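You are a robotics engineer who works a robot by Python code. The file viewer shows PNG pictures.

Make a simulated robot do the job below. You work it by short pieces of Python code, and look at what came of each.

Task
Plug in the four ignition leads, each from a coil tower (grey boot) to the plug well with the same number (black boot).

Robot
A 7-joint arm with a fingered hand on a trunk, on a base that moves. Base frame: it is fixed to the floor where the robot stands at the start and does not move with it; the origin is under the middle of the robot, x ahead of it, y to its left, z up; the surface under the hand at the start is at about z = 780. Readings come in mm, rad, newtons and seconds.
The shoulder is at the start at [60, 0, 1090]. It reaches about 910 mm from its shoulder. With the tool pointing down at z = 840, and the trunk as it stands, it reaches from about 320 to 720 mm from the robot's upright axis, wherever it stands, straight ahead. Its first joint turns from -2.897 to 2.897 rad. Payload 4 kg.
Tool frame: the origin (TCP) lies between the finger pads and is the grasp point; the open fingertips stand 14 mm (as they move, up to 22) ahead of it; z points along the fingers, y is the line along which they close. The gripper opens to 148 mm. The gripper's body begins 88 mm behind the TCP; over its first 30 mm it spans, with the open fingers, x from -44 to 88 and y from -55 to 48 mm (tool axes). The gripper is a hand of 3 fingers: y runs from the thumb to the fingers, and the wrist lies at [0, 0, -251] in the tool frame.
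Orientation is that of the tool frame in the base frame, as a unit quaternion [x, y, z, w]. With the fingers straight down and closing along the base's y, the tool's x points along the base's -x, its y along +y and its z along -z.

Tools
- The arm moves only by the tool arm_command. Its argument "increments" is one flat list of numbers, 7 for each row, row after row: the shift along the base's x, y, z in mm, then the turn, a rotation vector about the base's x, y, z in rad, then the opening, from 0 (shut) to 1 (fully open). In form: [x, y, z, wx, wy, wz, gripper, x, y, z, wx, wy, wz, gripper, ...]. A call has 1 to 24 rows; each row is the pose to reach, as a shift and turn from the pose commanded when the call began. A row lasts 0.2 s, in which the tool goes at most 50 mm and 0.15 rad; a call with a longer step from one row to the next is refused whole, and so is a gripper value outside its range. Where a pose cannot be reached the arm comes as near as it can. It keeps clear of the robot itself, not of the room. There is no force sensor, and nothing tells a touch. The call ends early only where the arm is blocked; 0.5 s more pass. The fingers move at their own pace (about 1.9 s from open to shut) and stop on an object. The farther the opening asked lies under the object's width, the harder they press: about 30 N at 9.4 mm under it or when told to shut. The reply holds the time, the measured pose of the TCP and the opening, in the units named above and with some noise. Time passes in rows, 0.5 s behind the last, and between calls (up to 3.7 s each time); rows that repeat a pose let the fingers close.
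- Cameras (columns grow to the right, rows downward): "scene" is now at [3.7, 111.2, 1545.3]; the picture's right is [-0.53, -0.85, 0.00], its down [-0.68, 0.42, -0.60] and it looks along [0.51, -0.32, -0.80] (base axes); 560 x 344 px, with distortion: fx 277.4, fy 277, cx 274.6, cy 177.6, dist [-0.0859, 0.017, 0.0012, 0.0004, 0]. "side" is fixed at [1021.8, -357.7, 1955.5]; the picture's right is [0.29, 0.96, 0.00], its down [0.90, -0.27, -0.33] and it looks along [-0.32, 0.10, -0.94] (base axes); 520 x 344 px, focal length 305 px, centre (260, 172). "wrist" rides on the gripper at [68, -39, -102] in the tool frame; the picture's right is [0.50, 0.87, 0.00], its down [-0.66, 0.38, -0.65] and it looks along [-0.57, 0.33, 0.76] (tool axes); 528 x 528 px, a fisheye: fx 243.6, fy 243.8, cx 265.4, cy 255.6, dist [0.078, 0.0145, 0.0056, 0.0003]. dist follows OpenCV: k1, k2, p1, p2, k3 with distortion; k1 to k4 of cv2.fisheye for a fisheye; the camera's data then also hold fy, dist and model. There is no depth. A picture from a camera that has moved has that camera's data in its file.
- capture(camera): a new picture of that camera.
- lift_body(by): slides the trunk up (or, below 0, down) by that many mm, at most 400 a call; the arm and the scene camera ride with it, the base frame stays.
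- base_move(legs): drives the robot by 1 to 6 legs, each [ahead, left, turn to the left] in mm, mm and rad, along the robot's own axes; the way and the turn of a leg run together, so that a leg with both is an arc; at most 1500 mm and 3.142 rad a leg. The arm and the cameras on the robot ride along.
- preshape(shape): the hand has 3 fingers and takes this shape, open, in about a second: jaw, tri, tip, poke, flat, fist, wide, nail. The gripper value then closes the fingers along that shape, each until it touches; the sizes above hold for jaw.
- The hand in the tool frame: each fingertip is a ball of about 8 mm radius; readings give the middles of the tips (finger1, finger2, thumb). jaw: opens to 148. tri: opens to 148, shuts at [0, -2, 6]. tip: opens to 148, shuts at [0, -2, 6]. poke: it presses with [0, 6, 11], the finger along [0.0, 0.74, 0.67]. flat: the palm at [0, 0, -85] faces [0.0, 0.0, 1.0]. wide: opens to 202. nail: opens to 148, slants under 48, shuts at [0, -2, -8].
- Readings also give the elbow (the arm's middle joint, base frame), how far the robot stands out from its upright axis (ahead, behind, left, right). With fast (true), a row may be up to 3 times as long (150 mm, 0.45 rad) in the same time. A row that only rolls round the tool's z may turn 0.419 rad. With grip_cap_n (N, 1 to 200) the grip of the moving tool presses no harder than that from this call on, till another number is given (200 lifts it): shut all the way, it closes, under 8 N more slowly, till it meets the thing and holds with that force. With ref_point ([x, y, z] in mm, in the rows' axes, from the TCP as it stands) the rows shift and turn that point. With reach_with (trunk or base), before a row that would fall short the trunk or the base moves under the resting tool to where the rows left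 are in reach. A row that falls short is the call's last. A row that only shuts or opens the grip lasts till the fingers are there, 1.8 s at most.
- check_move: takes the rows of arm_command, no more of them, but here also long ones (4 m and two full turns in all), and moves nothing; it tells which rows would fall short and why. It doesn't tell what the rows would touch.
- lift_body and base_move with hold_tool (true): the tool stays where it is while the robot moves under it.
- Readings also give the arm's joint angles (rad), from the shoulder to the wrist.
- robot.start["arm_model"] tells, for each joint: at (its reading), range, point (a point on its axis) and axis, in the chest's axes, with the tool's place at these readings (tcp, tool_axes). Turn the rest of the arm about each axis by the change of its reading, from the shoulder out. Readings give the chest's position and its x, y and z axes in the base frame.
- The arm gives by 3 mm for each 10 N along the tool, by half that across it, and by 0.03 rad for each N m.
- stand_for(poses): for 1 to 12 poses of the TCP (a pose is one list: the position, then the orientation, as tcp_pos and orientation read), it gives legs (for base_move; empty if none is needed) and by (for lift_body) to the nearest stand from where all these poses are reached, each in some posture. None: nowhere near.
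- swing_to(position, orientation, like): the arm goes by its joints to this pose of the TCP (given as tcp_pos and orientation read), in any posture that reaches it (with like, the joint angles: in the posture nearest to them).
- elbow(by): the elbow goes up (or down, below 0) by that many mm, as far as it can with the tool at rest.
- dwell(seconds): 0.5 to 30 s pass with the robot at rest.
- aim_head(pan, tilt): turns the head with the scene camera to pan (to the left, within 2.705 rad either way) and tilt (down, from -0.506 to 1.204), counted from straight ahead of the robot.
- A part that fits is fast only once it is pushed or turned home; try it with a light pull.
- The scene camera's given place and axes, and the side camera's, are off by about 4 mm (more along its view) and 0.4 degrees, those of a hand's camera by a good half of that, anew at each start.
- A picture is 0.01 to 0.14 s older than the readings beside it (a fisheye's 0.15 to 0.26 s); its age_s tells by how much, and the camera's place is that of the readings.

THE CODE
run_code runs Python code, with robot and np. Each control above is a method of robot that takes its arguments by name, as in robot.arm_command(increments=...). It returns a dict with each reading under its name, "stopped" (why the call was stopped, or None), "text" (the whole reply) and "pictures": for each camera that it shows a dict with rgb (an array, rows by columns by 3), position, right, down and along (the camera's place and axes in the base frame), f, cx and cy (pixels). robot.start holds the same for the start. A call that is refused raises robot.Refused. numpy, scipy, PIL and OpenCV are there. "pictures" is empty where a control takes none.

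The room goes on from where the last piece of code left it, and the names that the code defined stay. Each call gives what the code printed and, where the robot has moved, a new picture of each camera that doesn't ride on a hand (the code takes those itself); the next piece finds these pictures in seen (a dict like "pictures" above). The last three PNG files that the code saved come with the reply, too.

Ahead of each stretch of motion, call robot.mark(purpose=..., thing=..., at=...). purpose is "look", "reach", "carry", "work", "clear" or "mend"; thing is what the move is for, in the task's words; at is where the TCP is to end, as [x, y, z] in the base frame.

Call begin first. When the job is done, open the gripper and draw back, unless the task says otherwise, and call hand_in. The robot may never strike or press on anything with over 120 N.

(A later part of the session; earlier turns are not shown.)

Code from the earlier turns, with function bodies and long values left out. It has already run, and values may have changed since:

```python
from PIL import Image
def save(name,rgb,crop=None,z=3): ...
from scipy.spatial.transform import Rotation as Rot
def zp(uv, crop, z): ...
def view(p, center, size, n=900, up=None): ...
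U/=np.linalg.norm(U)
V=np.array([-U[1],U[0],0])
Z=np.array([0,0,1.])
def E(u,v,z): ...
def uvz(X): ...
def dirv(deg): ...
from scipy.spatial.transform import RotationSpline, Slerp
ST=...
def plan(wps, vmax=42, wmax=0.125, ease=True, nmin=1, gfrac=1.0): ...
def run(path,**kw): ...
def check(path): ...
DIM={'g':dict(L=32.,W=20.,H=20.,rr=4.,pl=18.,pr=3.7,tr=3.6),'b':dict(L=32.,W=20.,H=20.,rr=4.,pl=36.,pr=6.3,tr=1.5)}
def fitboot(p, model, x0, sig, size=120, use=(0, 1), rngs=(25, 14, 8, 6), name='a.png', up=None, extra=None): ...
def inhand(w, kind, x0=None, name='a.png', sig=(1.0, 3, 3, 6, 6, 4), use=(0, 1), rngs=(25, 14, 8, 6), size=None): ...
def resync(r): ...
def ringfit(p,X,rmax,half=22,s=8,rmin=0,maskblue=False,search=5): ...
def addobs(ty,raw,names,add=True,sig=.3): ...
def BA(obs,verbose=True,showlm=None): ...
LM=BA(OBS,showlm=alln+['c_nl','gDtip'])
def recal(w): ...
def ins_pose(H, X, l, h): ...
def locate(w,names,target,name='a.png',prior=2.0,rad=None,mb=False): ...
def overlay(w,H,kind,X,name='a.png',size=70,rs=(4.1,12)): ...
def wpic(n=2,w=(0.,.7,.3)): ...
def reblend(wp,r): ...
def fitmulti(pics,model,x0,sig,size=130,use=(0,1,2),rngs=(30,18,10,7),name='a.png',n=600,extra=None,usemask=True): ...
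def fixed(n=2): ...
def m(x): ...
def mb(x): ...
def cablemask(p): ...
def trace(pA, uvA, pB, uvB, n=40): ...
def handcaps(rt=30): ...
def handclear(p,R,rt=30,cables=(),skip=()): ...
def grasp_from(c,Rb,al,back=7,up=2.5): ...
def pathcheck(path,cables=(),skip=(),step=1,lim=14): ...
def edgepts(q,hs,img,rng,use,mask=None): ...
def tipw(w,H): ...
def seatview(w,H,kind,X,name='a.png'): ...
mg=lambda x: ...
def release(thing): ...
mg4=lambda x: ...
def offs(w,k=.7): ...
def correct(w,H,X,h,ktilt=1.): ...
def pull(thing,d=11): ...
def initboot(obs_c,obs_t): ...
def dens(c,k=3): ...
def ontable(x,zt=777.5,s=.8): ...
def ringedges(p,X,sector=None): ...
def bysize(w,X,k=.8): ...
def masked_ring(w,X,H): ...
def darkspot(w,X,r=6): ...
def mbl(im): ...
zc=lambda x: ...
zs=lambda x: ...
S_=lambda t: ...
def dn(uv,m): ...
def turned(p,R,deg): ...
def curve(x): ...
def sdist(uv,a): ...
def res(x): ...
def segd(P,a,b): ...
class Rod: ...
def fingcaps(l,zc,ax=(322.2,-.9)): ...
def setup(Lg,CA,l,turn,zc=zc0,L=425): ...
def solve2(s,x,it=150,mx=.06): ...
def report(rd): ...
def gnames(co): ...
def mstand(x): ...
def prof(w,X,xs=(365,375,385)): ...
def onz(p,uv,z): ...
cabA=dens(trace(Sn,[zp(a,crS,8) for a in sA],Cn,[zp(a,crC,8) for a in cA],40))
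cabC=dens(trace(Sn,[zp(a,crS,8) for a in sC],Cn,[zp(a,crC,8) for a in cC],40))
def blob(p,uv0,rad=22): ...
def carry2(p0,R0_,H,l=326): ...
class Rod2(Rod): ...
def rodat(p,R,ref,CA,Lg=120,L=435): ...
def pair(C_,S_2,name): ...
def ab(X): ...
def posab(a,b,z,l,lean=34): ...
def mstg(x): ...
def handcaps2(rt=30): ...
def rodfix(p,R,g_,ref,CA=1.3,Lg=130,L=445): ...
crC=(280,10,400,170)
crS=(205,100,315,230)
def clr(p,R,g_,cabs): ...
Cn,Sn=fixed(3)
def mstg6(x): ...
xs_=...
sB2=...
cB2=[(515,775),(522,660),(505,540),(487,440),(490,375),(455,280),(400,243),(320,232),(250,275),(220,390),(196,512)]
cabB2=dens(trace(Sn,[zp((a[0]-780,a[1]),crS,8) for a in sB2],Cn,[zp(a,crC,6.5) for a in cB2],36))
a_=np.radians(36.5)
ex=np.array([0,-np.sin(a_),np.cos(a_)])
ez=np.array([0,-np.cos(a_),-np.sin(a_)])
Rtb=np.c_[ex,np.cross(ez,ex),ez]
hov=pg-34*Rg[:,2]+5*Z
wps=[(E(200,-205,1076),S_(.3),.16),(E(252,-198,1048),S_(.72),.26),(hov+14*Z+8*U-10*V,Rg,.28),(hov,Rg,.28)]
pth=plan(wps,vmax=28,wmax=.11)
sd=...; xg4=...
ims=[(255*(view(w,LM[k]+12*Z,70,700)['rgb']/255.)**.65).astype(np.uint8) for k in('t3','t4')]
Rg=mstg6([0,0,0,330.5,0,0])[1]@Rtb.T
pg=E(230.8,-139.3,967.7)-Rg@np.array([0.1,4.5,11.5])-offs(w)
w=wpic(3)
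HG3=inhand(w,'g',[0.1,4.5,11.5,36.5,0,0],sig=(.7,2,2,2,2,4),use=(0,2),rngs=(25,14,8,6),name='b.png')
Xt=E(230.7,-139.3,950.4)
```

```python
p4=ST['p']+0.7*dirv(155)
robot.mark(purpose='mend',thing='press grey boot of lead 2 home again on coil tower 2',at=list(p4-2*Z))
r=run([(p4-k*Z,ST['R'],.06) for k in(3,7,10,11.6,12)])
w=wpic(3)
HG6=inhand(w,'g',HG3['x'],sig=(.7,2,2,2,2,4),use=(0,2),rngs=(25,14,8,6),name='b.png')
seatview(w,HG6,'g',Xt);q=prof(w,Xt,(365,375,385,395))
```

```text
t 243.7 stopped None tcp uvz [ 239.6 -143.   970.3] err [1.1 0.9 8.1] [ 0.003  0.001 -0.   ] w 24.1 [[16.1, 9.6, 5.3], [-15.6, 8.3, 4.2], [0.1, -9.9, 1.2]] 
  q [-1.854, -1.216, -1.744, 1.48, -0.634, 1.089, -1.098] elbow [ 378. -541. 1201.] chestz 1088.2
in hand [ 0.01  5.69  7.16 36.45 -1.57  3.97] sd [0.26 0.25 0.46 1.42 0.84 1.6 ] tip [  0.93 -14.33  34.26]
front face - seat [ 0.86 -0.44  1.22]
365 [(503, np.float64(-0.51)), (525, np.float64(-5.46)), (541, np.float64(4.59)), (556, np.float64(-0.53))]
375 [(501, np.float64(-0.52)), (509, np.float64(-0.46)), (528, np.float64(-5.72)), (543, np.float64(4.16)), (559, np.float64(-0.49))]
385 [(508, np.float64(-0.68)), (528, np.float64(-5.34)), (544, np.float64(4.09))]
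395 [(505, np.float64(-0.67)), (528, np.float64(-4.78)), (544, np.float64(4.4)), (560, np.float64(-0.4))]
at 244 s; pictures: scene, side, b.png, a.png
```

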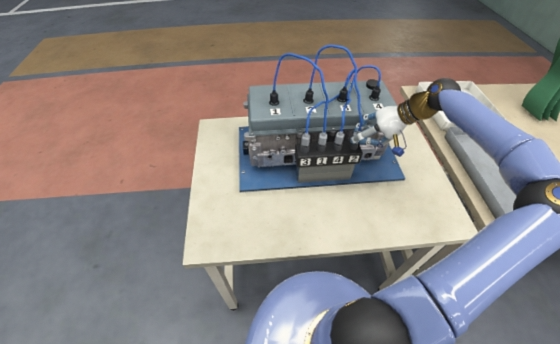

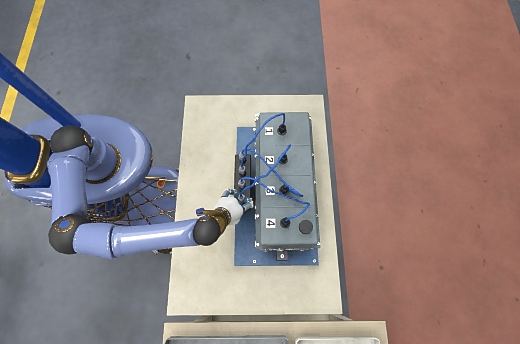

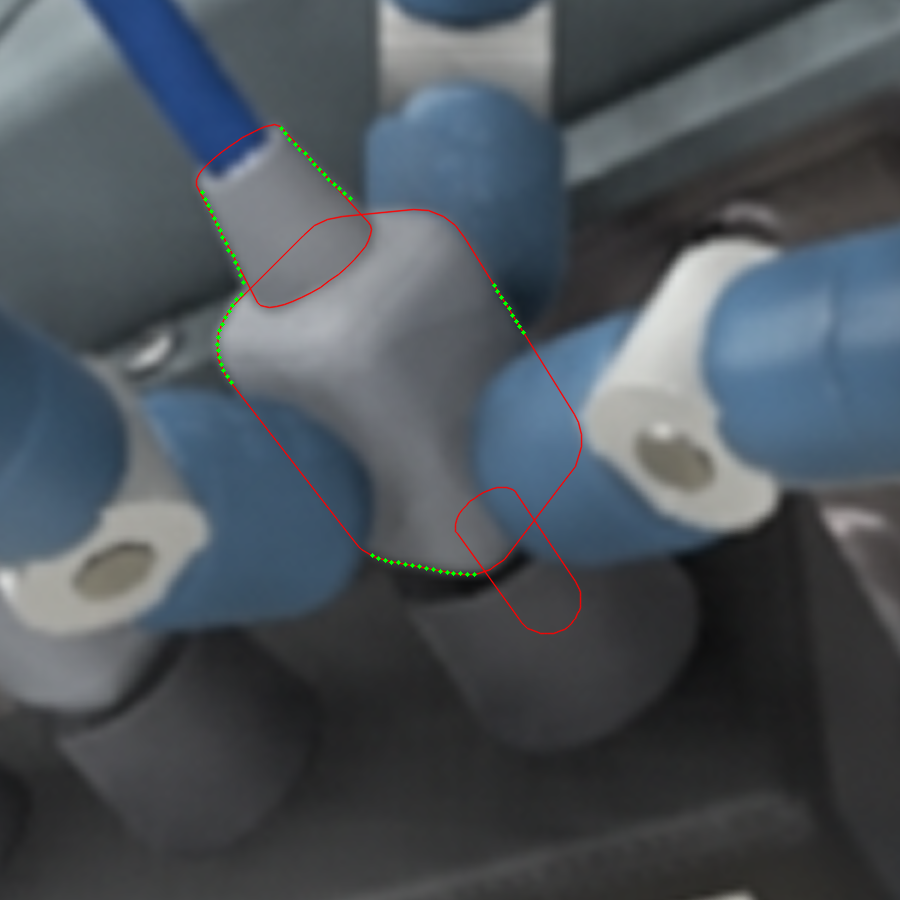

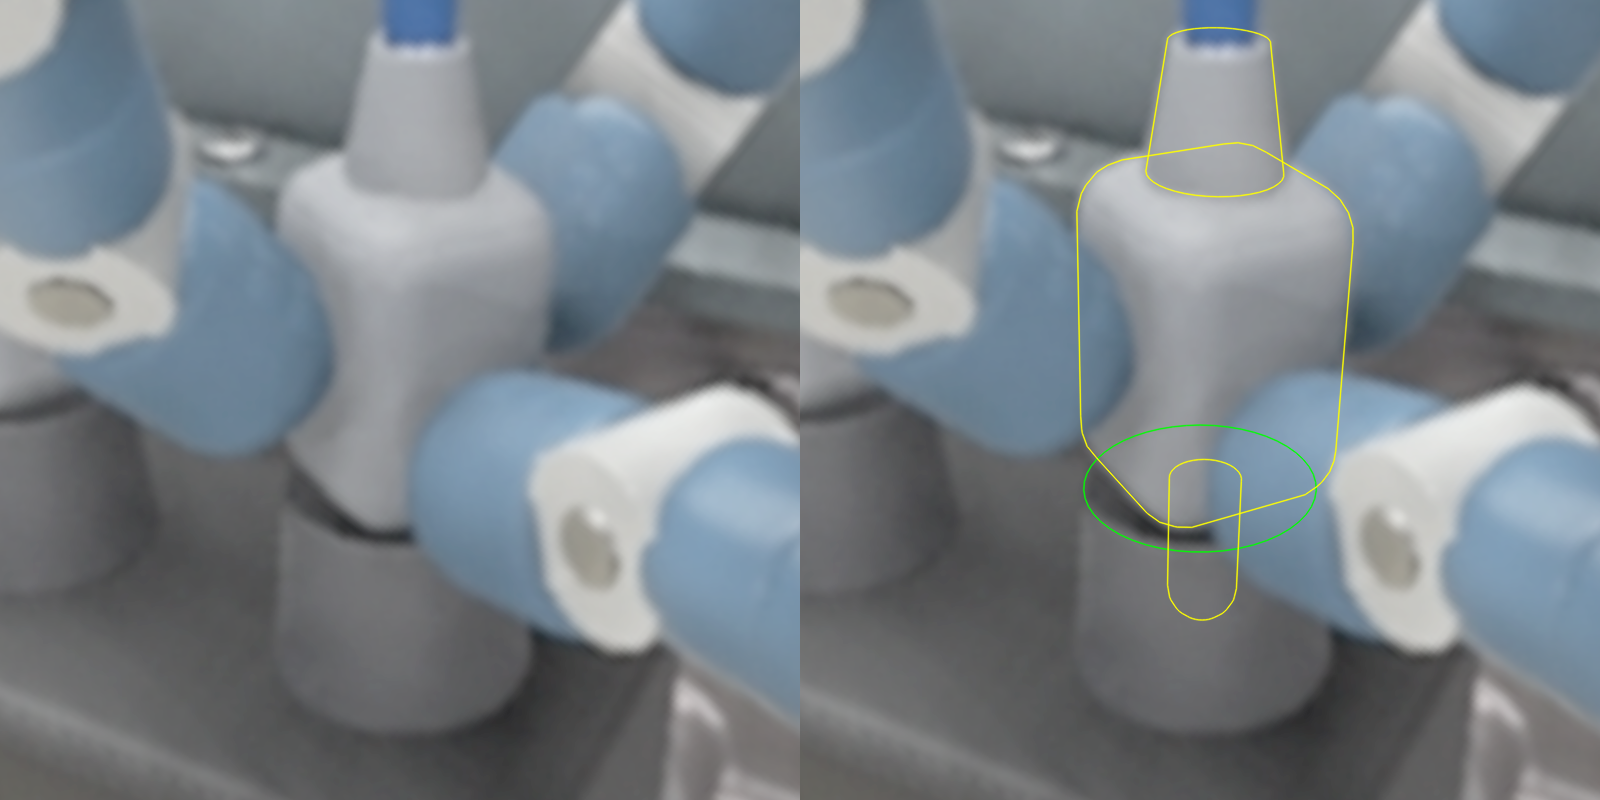

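```python
r=pull('grey boot on coil tower 2',14)
w=wpic(3)
HG7=inhand(w,'g',HG3['x'],sig=(.7,2,2,2,2,4),use=(0,2),rngs=(18,10,6),name='b.png')
seatview(w,HG7,'g',Xt);q=prof(w,Xt,(365,375,385,395))
```

```text
t 244.4 stopped None tcp uvz [ 238.5 -140.7  974. ] err [-0.   3.2 -2.2] [-0.01  -0.     0.001] w 23.7 [[16.2, 6.4, 5.3], [-14.7, 5.8, 3.9], [-0.6, -13.4, 1.1]] 
  q [-1.861, -1.204, -1.74, 1.477, -0.63, 1.103, -1.087] elbow [ 376. -540. 1205.] chestz 1088.2
in hand [-0.04  4.51  8.09 36.65 -1.51  3.27] sd [0.28 0.26 0.49 1.5  0.88 1.73] tip [  0.85 -15.59  35.12]
front face - seat [0.19 0.98 3.22]
365 [(497, np.float64(-5.15)), (517, np.float64(4.57)), (531, np.float64(-0.56))]
375 [(502, np.float64(-5.87)), (518, np.float64(4.36)), (532, np.float64(-0.5))]
385 [(503, np.float64(-5.64)), (519, np.float64(3.95)), (535, np.float64(-0.48))]
395 [(504, np.float64(-4.94)), (518, np.float64(4.05)), (534, np.float64(-0.46))]
at 244 s; pictures: scene, side, b.png, a.png
```

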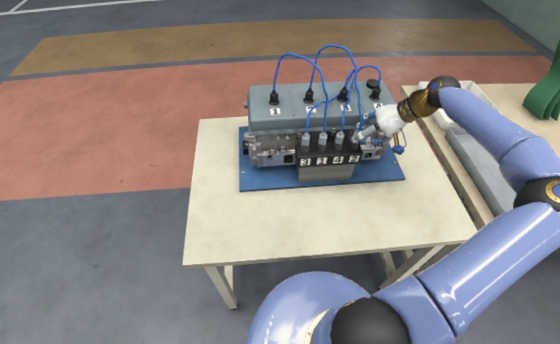

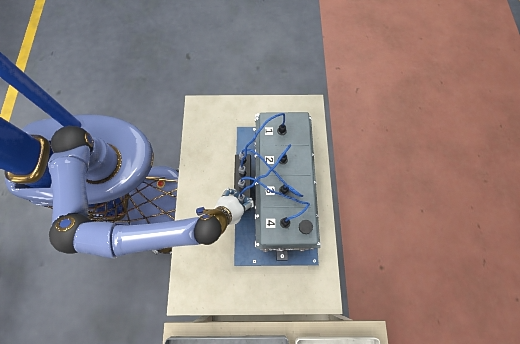

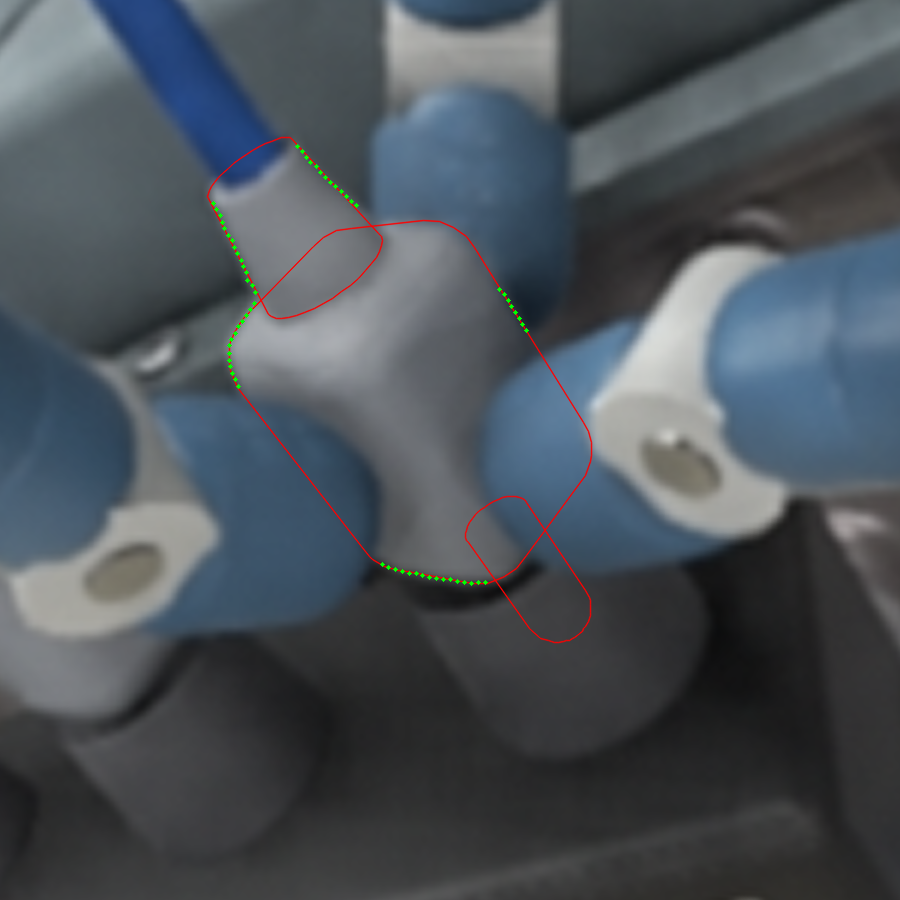

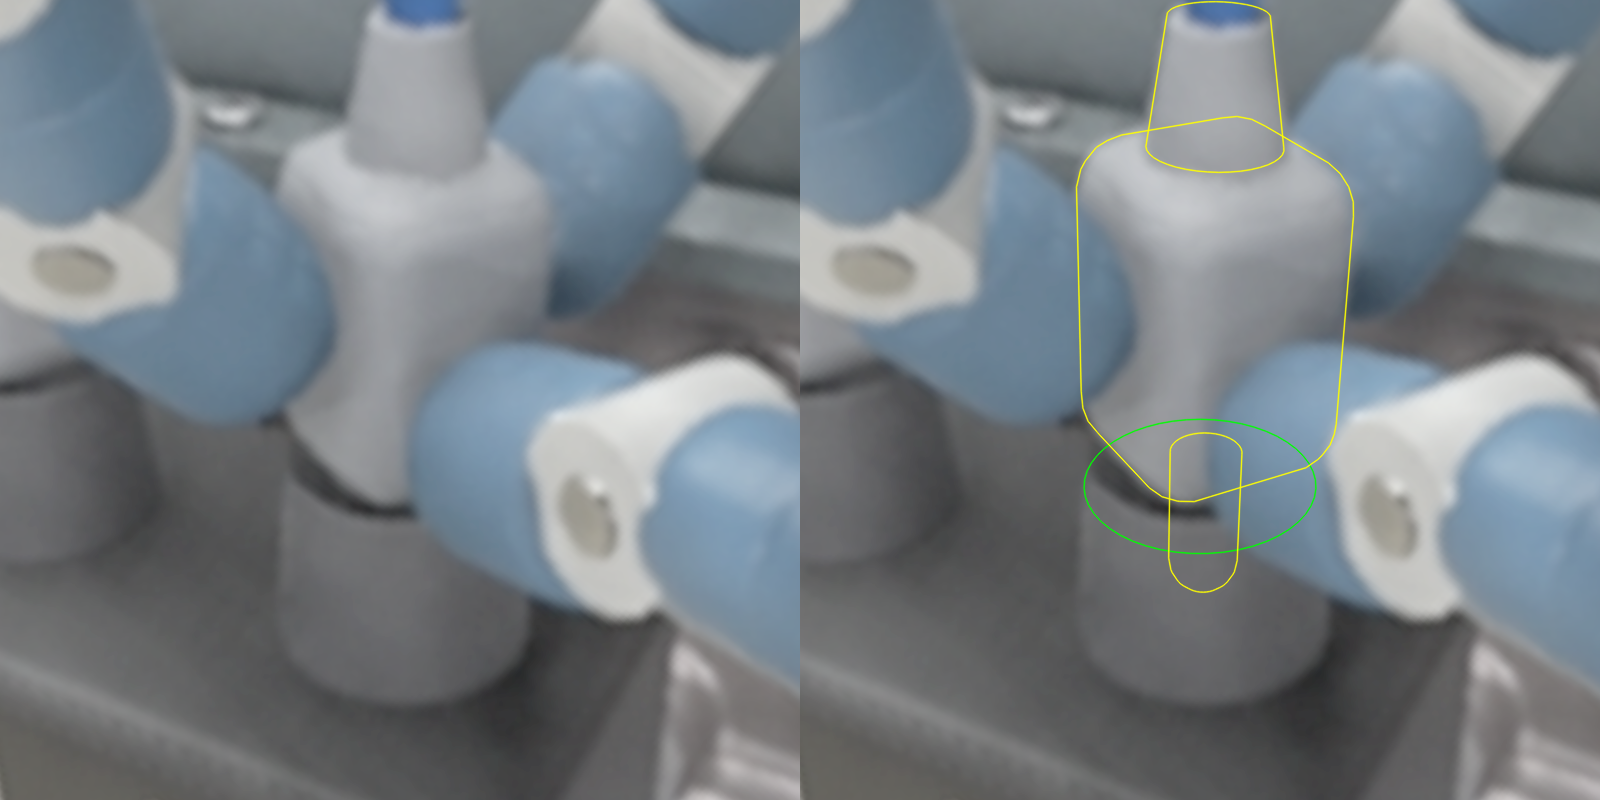

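```python
pc,Rc=ST['p'].copy(),ST['R'].copy()
print(uvz(pc), [round(float(Rc[:,2]@a),2) for a in (U,V,Z)], [round(float(Rc[:,1]@a),2) for a in (U,V,Z)])
print(np.round([uvz(x) for x in cabB2[::max(1,len(cabB2)//16)]]))
g0=ST['g'];ST['g']=.17
path=[(pc+4*Z,Rc,.22)]
sv=dict(ST);ST['p'],ST['g']=pc+4*Z,.22
path+=plan([(pc+10*Z-40*Rc[:,2],Rc,.3),(pc+20*Z-95*Rc[:,2]-15*V,Rc,.5),(E(330,-275,1110),Rc,1.0)])
ST.update(sv);ST['g']=g0
for p,R,g in path:
    print(np.round(uvz(p)),round(g,2),clr(p,R,g,(('B',cabB2),('A',cabA),('C',cabC))))
check(path)
Cn,Sn=fixed(2)
save('c.png',view(Cn,E(200,-120,1050),500,800)['rgb'],z=1);save('s.png',view(Sn,E(200,-120,1050),600,800)['rgb'],z=1)
```

```text
[ 238.54398875 -143.91496206  976.15503546] [-0.52, 0.29, -0.8] [-0.7, 0.4, 0.59]
[[ 231. -140. 1003.]
 [ 228. -131. 1044.]
 [ 225. -119. 1068.]
 [ 223. -105. 1080.]
 [ 218.  -95. 1096.]
 [ 213.  -85. 1114.]
 [ 211.  -73. 1127.]
 [ 211.  -61. 1145.]
 [ 207.  -51. 1161.]
 [ 200.  -43. 1173.]
 [ 192.  -35. 1181.]
 [ 182.  -28. 1185.]
 [ 171.  -21. 1186.]
 [ 159.  -12. 1184.]
 [ 146.   -2. 1179.]
 [ 126.    8. 1161.]
 [ 118.    7. 1127.]
 [ 114.    3. 1082.]]
[ 239. -144.  980.] 0.22 {'B': (17, 'f1'), 'A': (31, 'f1'), 'C': (70, 'f1')}
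[ 248. -148.  998.] 0.26 {'B': (10, 'f1'), 'A': (40, 'f1'), 'C': (81, 'f1')}
[ 265. -160. 1029.] 0.34 {'B': (23, 'f2'), 'A': (60, 'f1'), 'C': (101, 'f1')}
[ 279. -175. 1059.] 0.44 {'B': (41, 'f2'), 'A': (80, 'f2'), 'C': (121, 'f1')}
[ 296. -199. 1082.] 0.59 {'B': (67, 'f2'), 'A': (107, 'f2'), 'C': (146, 'f1')}
[ 311. -228. 1098.] 0.77 {'B': (95, 'f2'), 'A': (136, 'f2'), 'C': (177, 'f1')}
[ 325. -261. 1108.] 0.94 {'B': (122, 'f2'), 'A': (164, 'f2'), 'C': (198, 'f2')}
[ 330. -275. 1110.] 1.0 {'B': (133, 'f2'), 'A': (175, 'f2'), 'C': (207, 'f2')}
8 rows every row is in reach
fingertips at the last pose, as now bent (base frame): [[802.0, -501.0, 1111.0], [825.0, -480.0, 1112.0], [825.0, -502.0, 1103.0]]
at 244 s; pictures: scene, side, c.png, s.png
```

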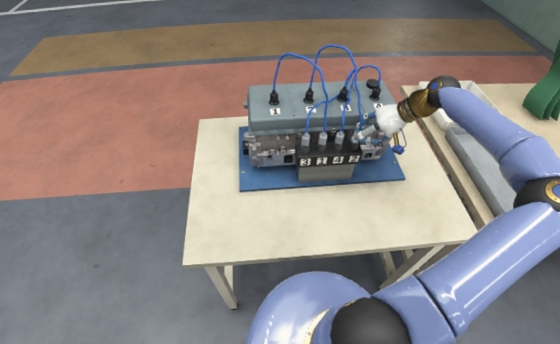

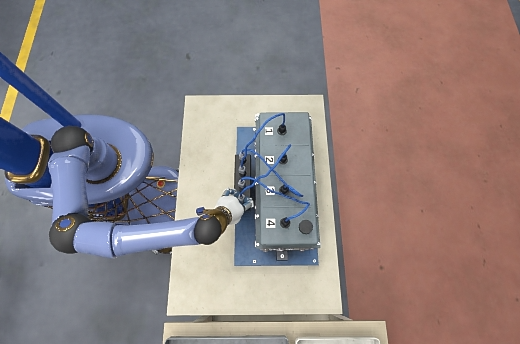

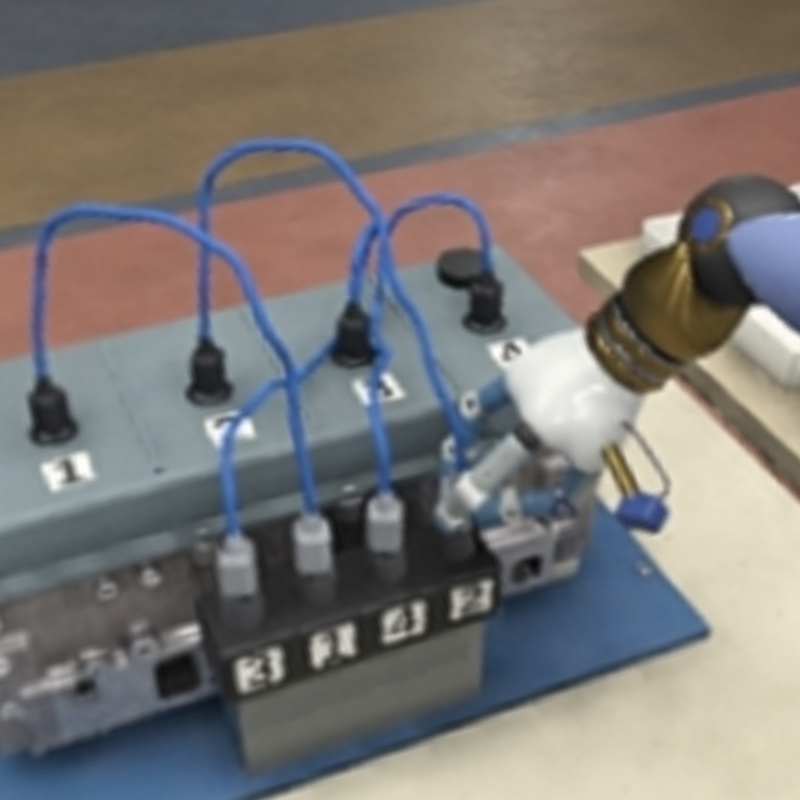

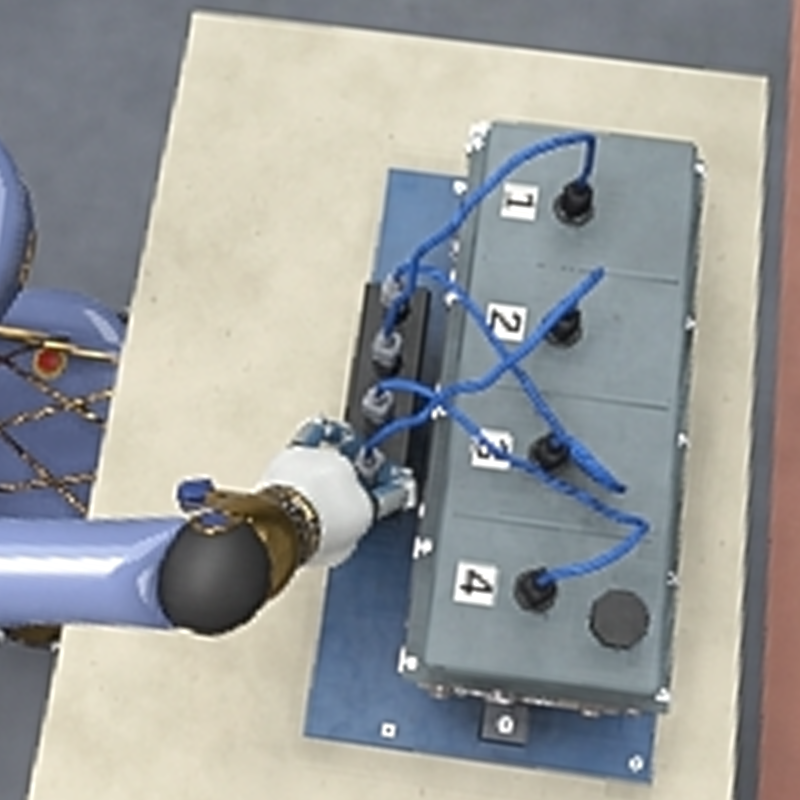

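```python
pc,Rc=ST['p'].copy(),ST['R'].copy()
endp=E(320,-255,1100)
robot.mark(purpose='clear',thing='grey boot on coil tower 2',at=list(endp))
run([(pc,Rc,.17)])
path=[(pc+4*Z,Rc,.22)]
sv=dict(ST);ST['p'],ST['g']=pc+4*Z,.22
path+=plan([(pc+10*Z-40*Rc[:,2],Rc,.3),(pc+20*Z-95*Rc[:,2]-15*V,Rc,.5),(endp,Rc,1.0)],vmax=36)
ST.update(sv)
r=run(path)
w=wpic(1);w=wpic(3)
Cn,Sn=fixed(3)
save('w.png',w['rgb'],z=2)
save('c.png',view(Cn,E(170,-90,1040),450,900)['rgb'],z=1);save('s.png',view(Sn,E(200,-120,1050),600,900)['rgb'],z=1)
```

```text
t 245.1 stopped None tcp uvz [ 239.  -142.1  978.4] err [0.5 1.8 2.2] [-0.005 -0.001  0.002] w 25.7 [[18.5, 6.9, 4.4], [-19.0, 5.8, 4.7], [-0.7, -15.7, 2.9]] 
  q [-1.859, -1.203, -1.737, 1.473, -0.627, 1.107, -1.089] elbow [ 378. -540. 1206.] chestz 1088.3
t 247.2 stopped None tcp uvz [ 321.2 -254.4 1100.6] err [1.2 0.6 0.6] [ 0.002 -0.003 -0.002] w 97.7 [[48.6, 29.0, 5.9], [-50.2, 27.9, 6.2], [-0.1, -57.9, 6.0]] 
  q [-1.524, -1.063, -1.517, 1.459, -0.483, 1.422, -1.192] elbow [ 379. -640. 1252.] chestz 1088.1
at 248 s; pictures: scene, side, w.png, c.png, s.png
```

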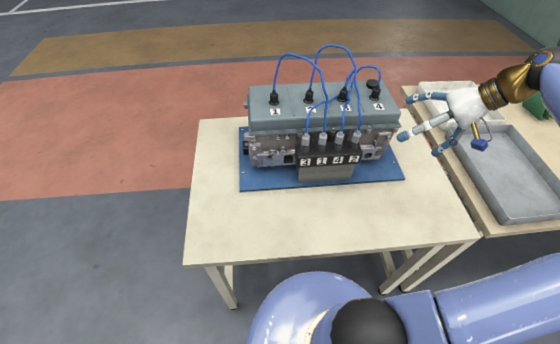

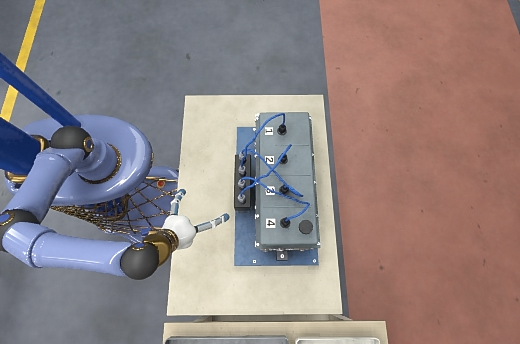

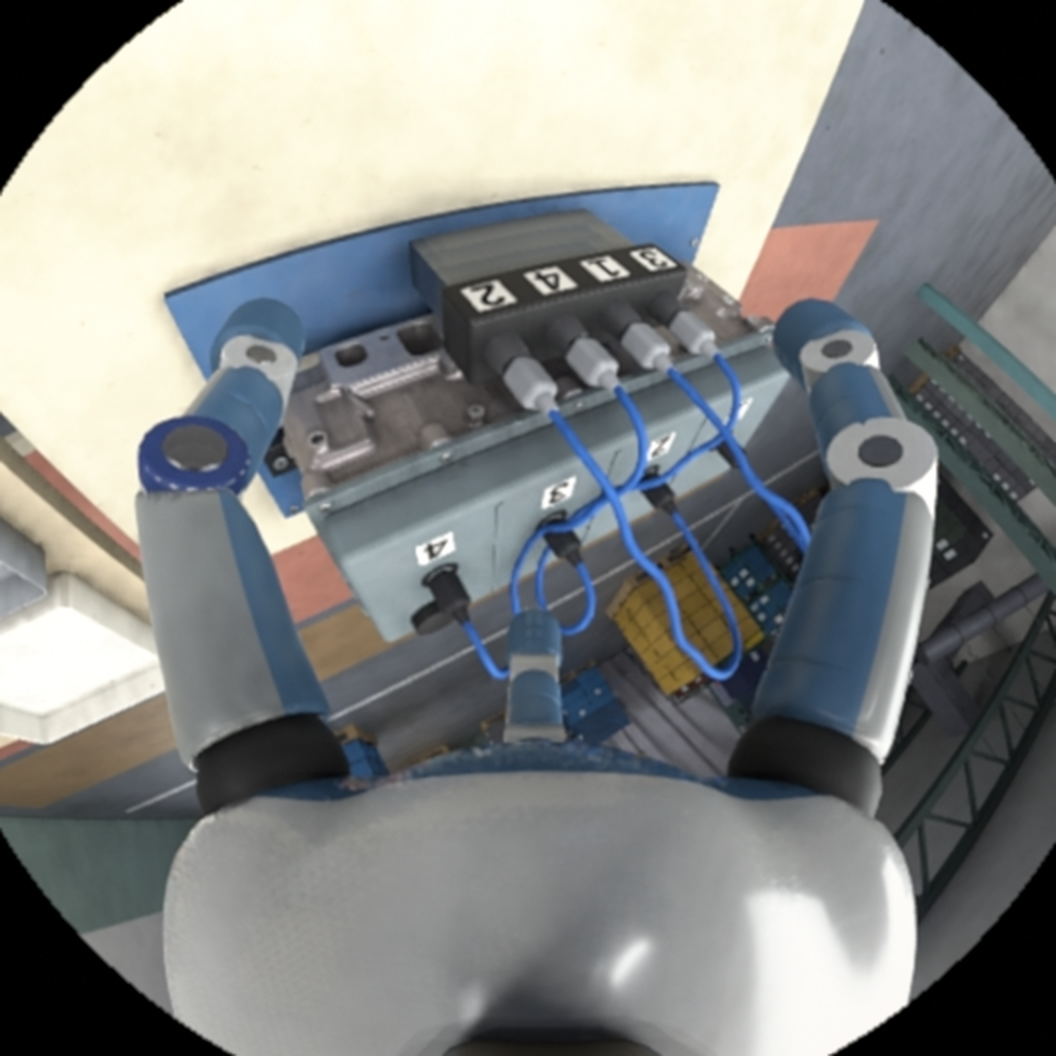

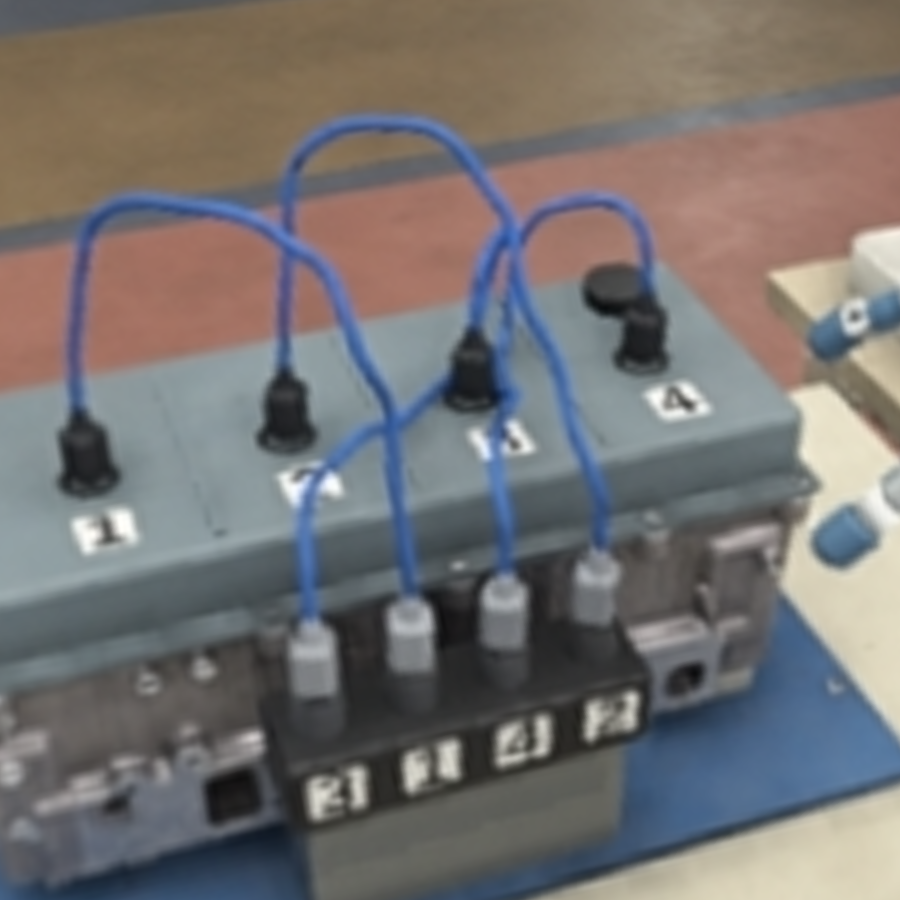

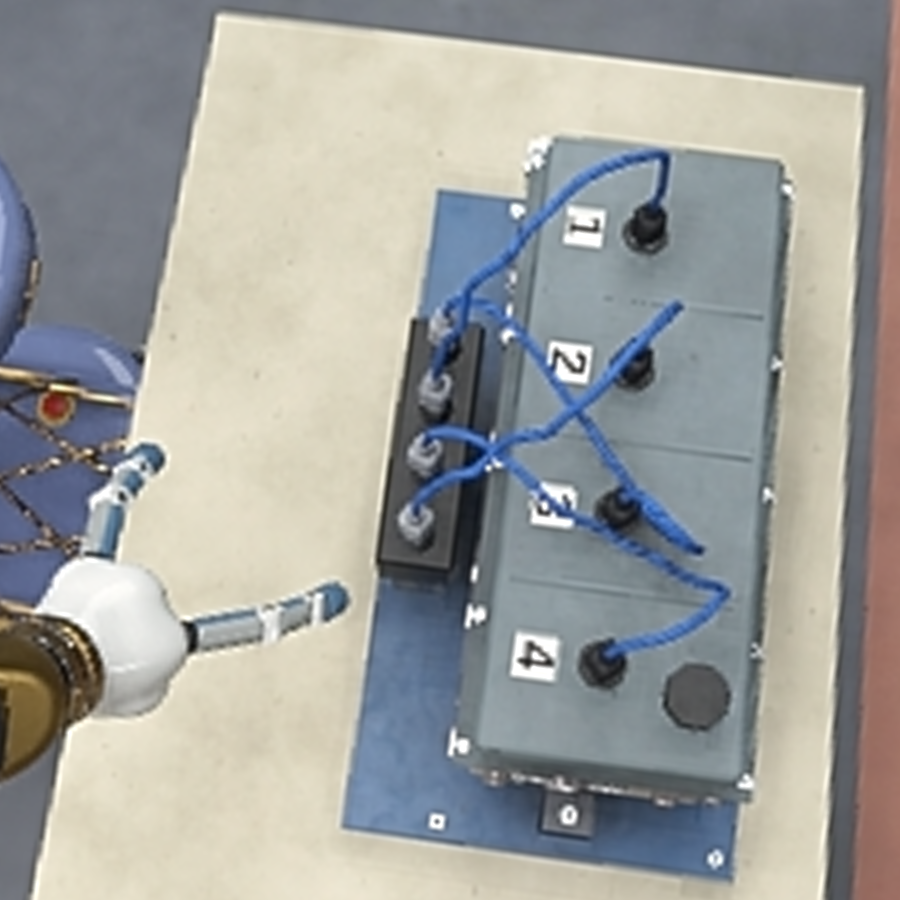

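```python
w=wpic(6);Cn,Sn=fixed(8)
def tile(p,keys,dz,size=70,n=350,gam=1.):
    ims=[]
    for k in keys:
        im=view(p,LM[k]+dz*Z,size,n)['rgb'].astype(np.float32)/255
        ims.append((np.clip(im,0,1)**gam*255).astype(np.uint8))
    return np.hstack(ims)
T=['t1','t2','t3','t4'];Wk=['w1','w2','w3','w4']
save('a.png',np.vstack([tile(w,T,15,80,gam=.8),tile(w,Wk,15,80,gam=.6)]),z=1)
save('b.png',np.vstack([tile(Cn,T,15,80,gam=.8),tile(Cn,Wk,15,80,gam=.6)]),z=1)
save('c.png',view(w,E(155,-140,965),230,1200)['rgb'],z=1)
```

```text
at 248 s; pictures: a.png, b.png, c.png
```

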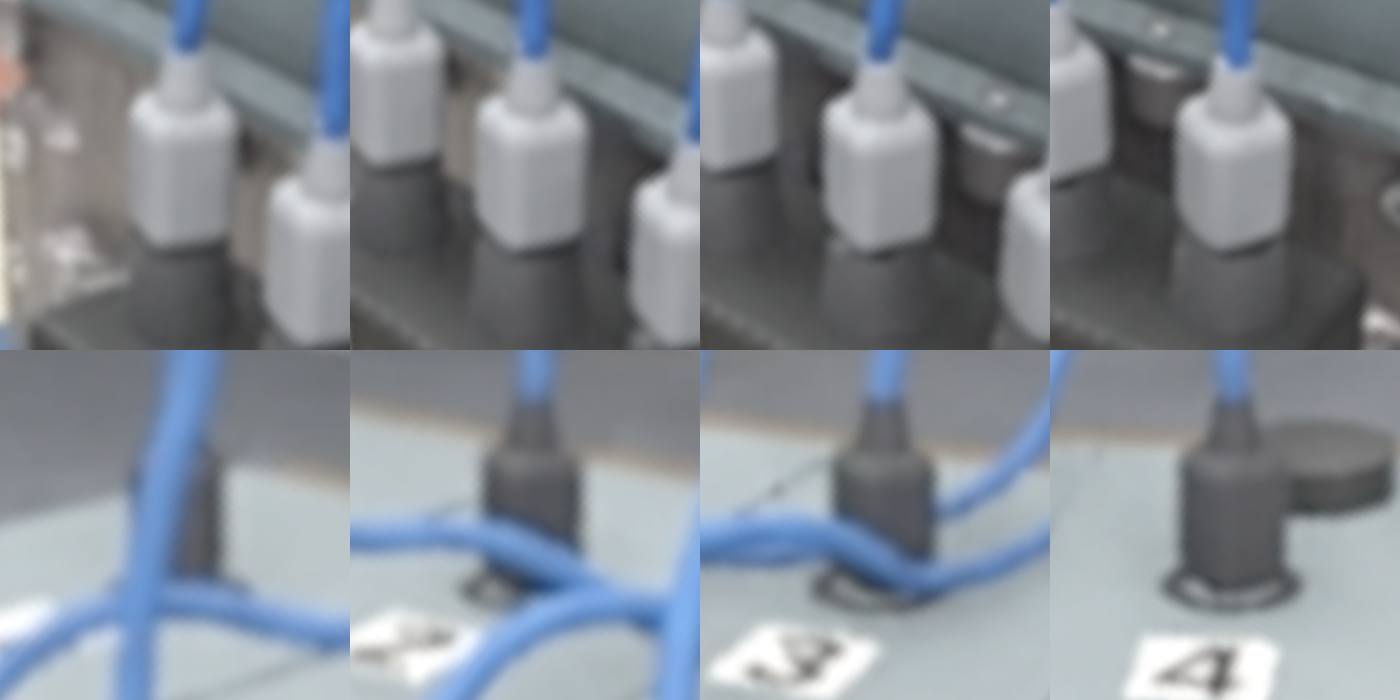

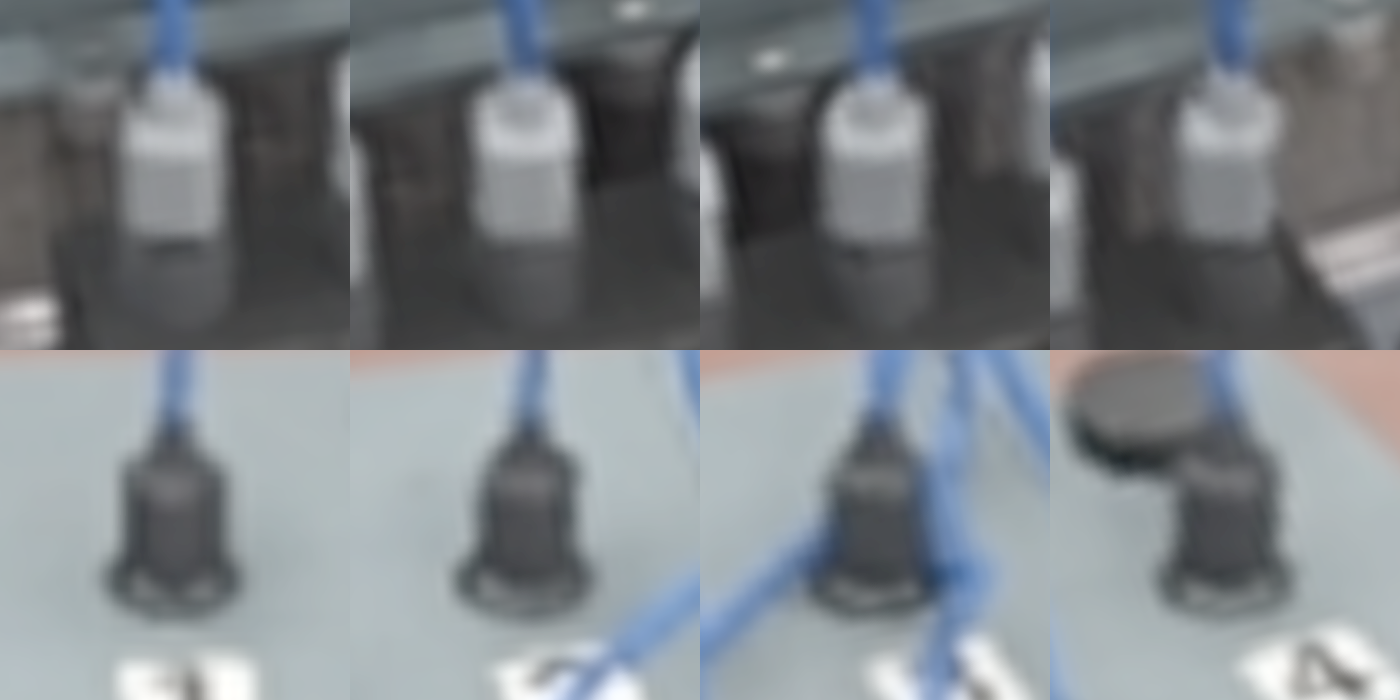

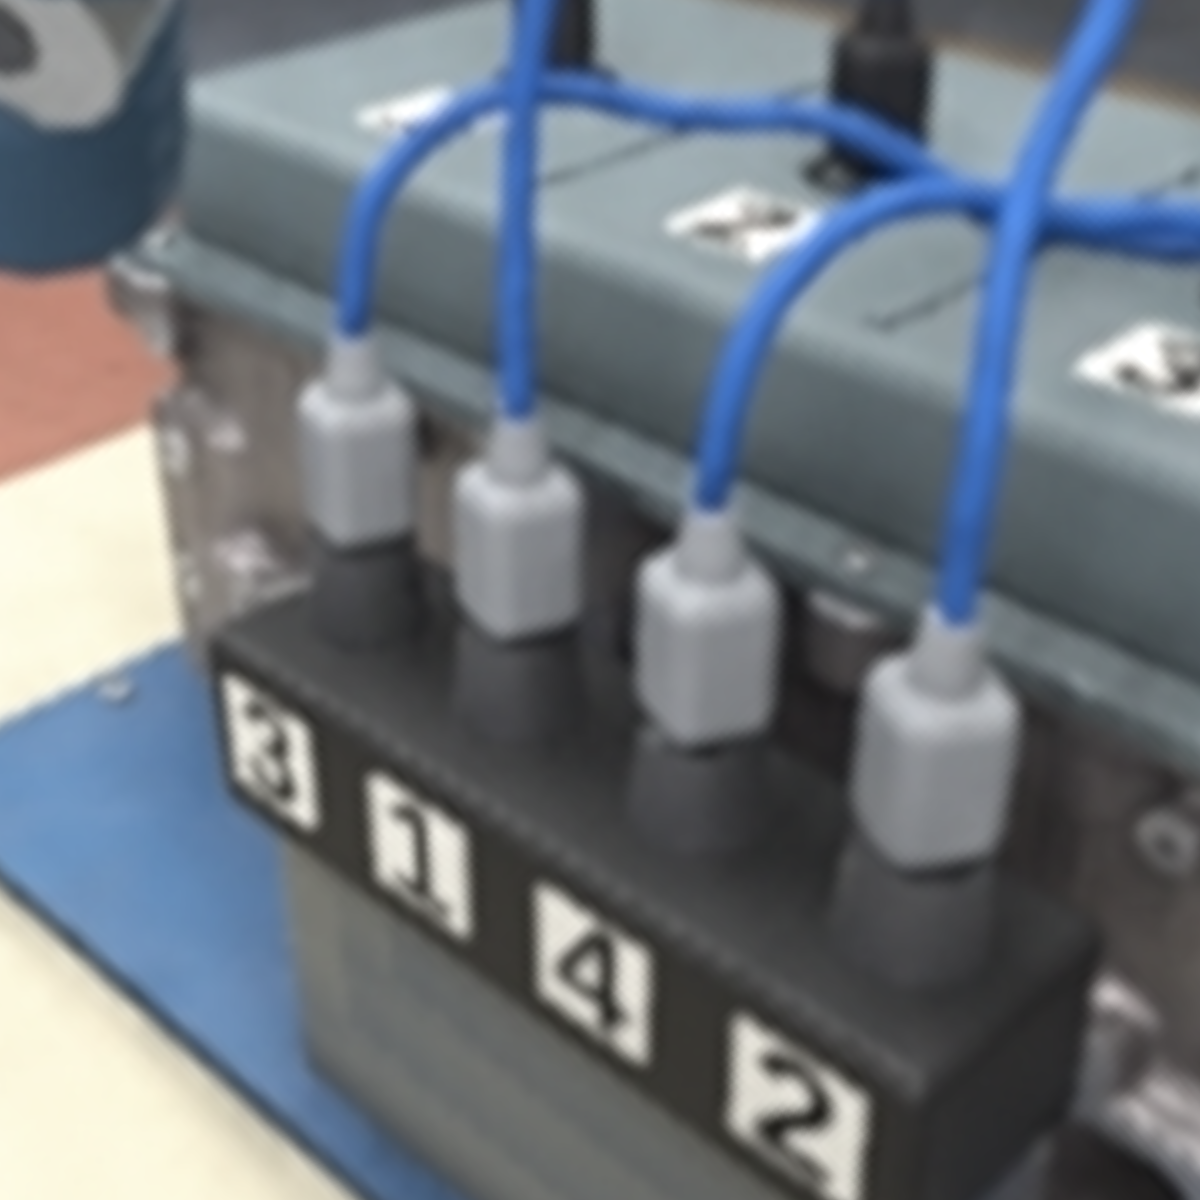

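Request:
hand_in()

```text
Handed in.
```

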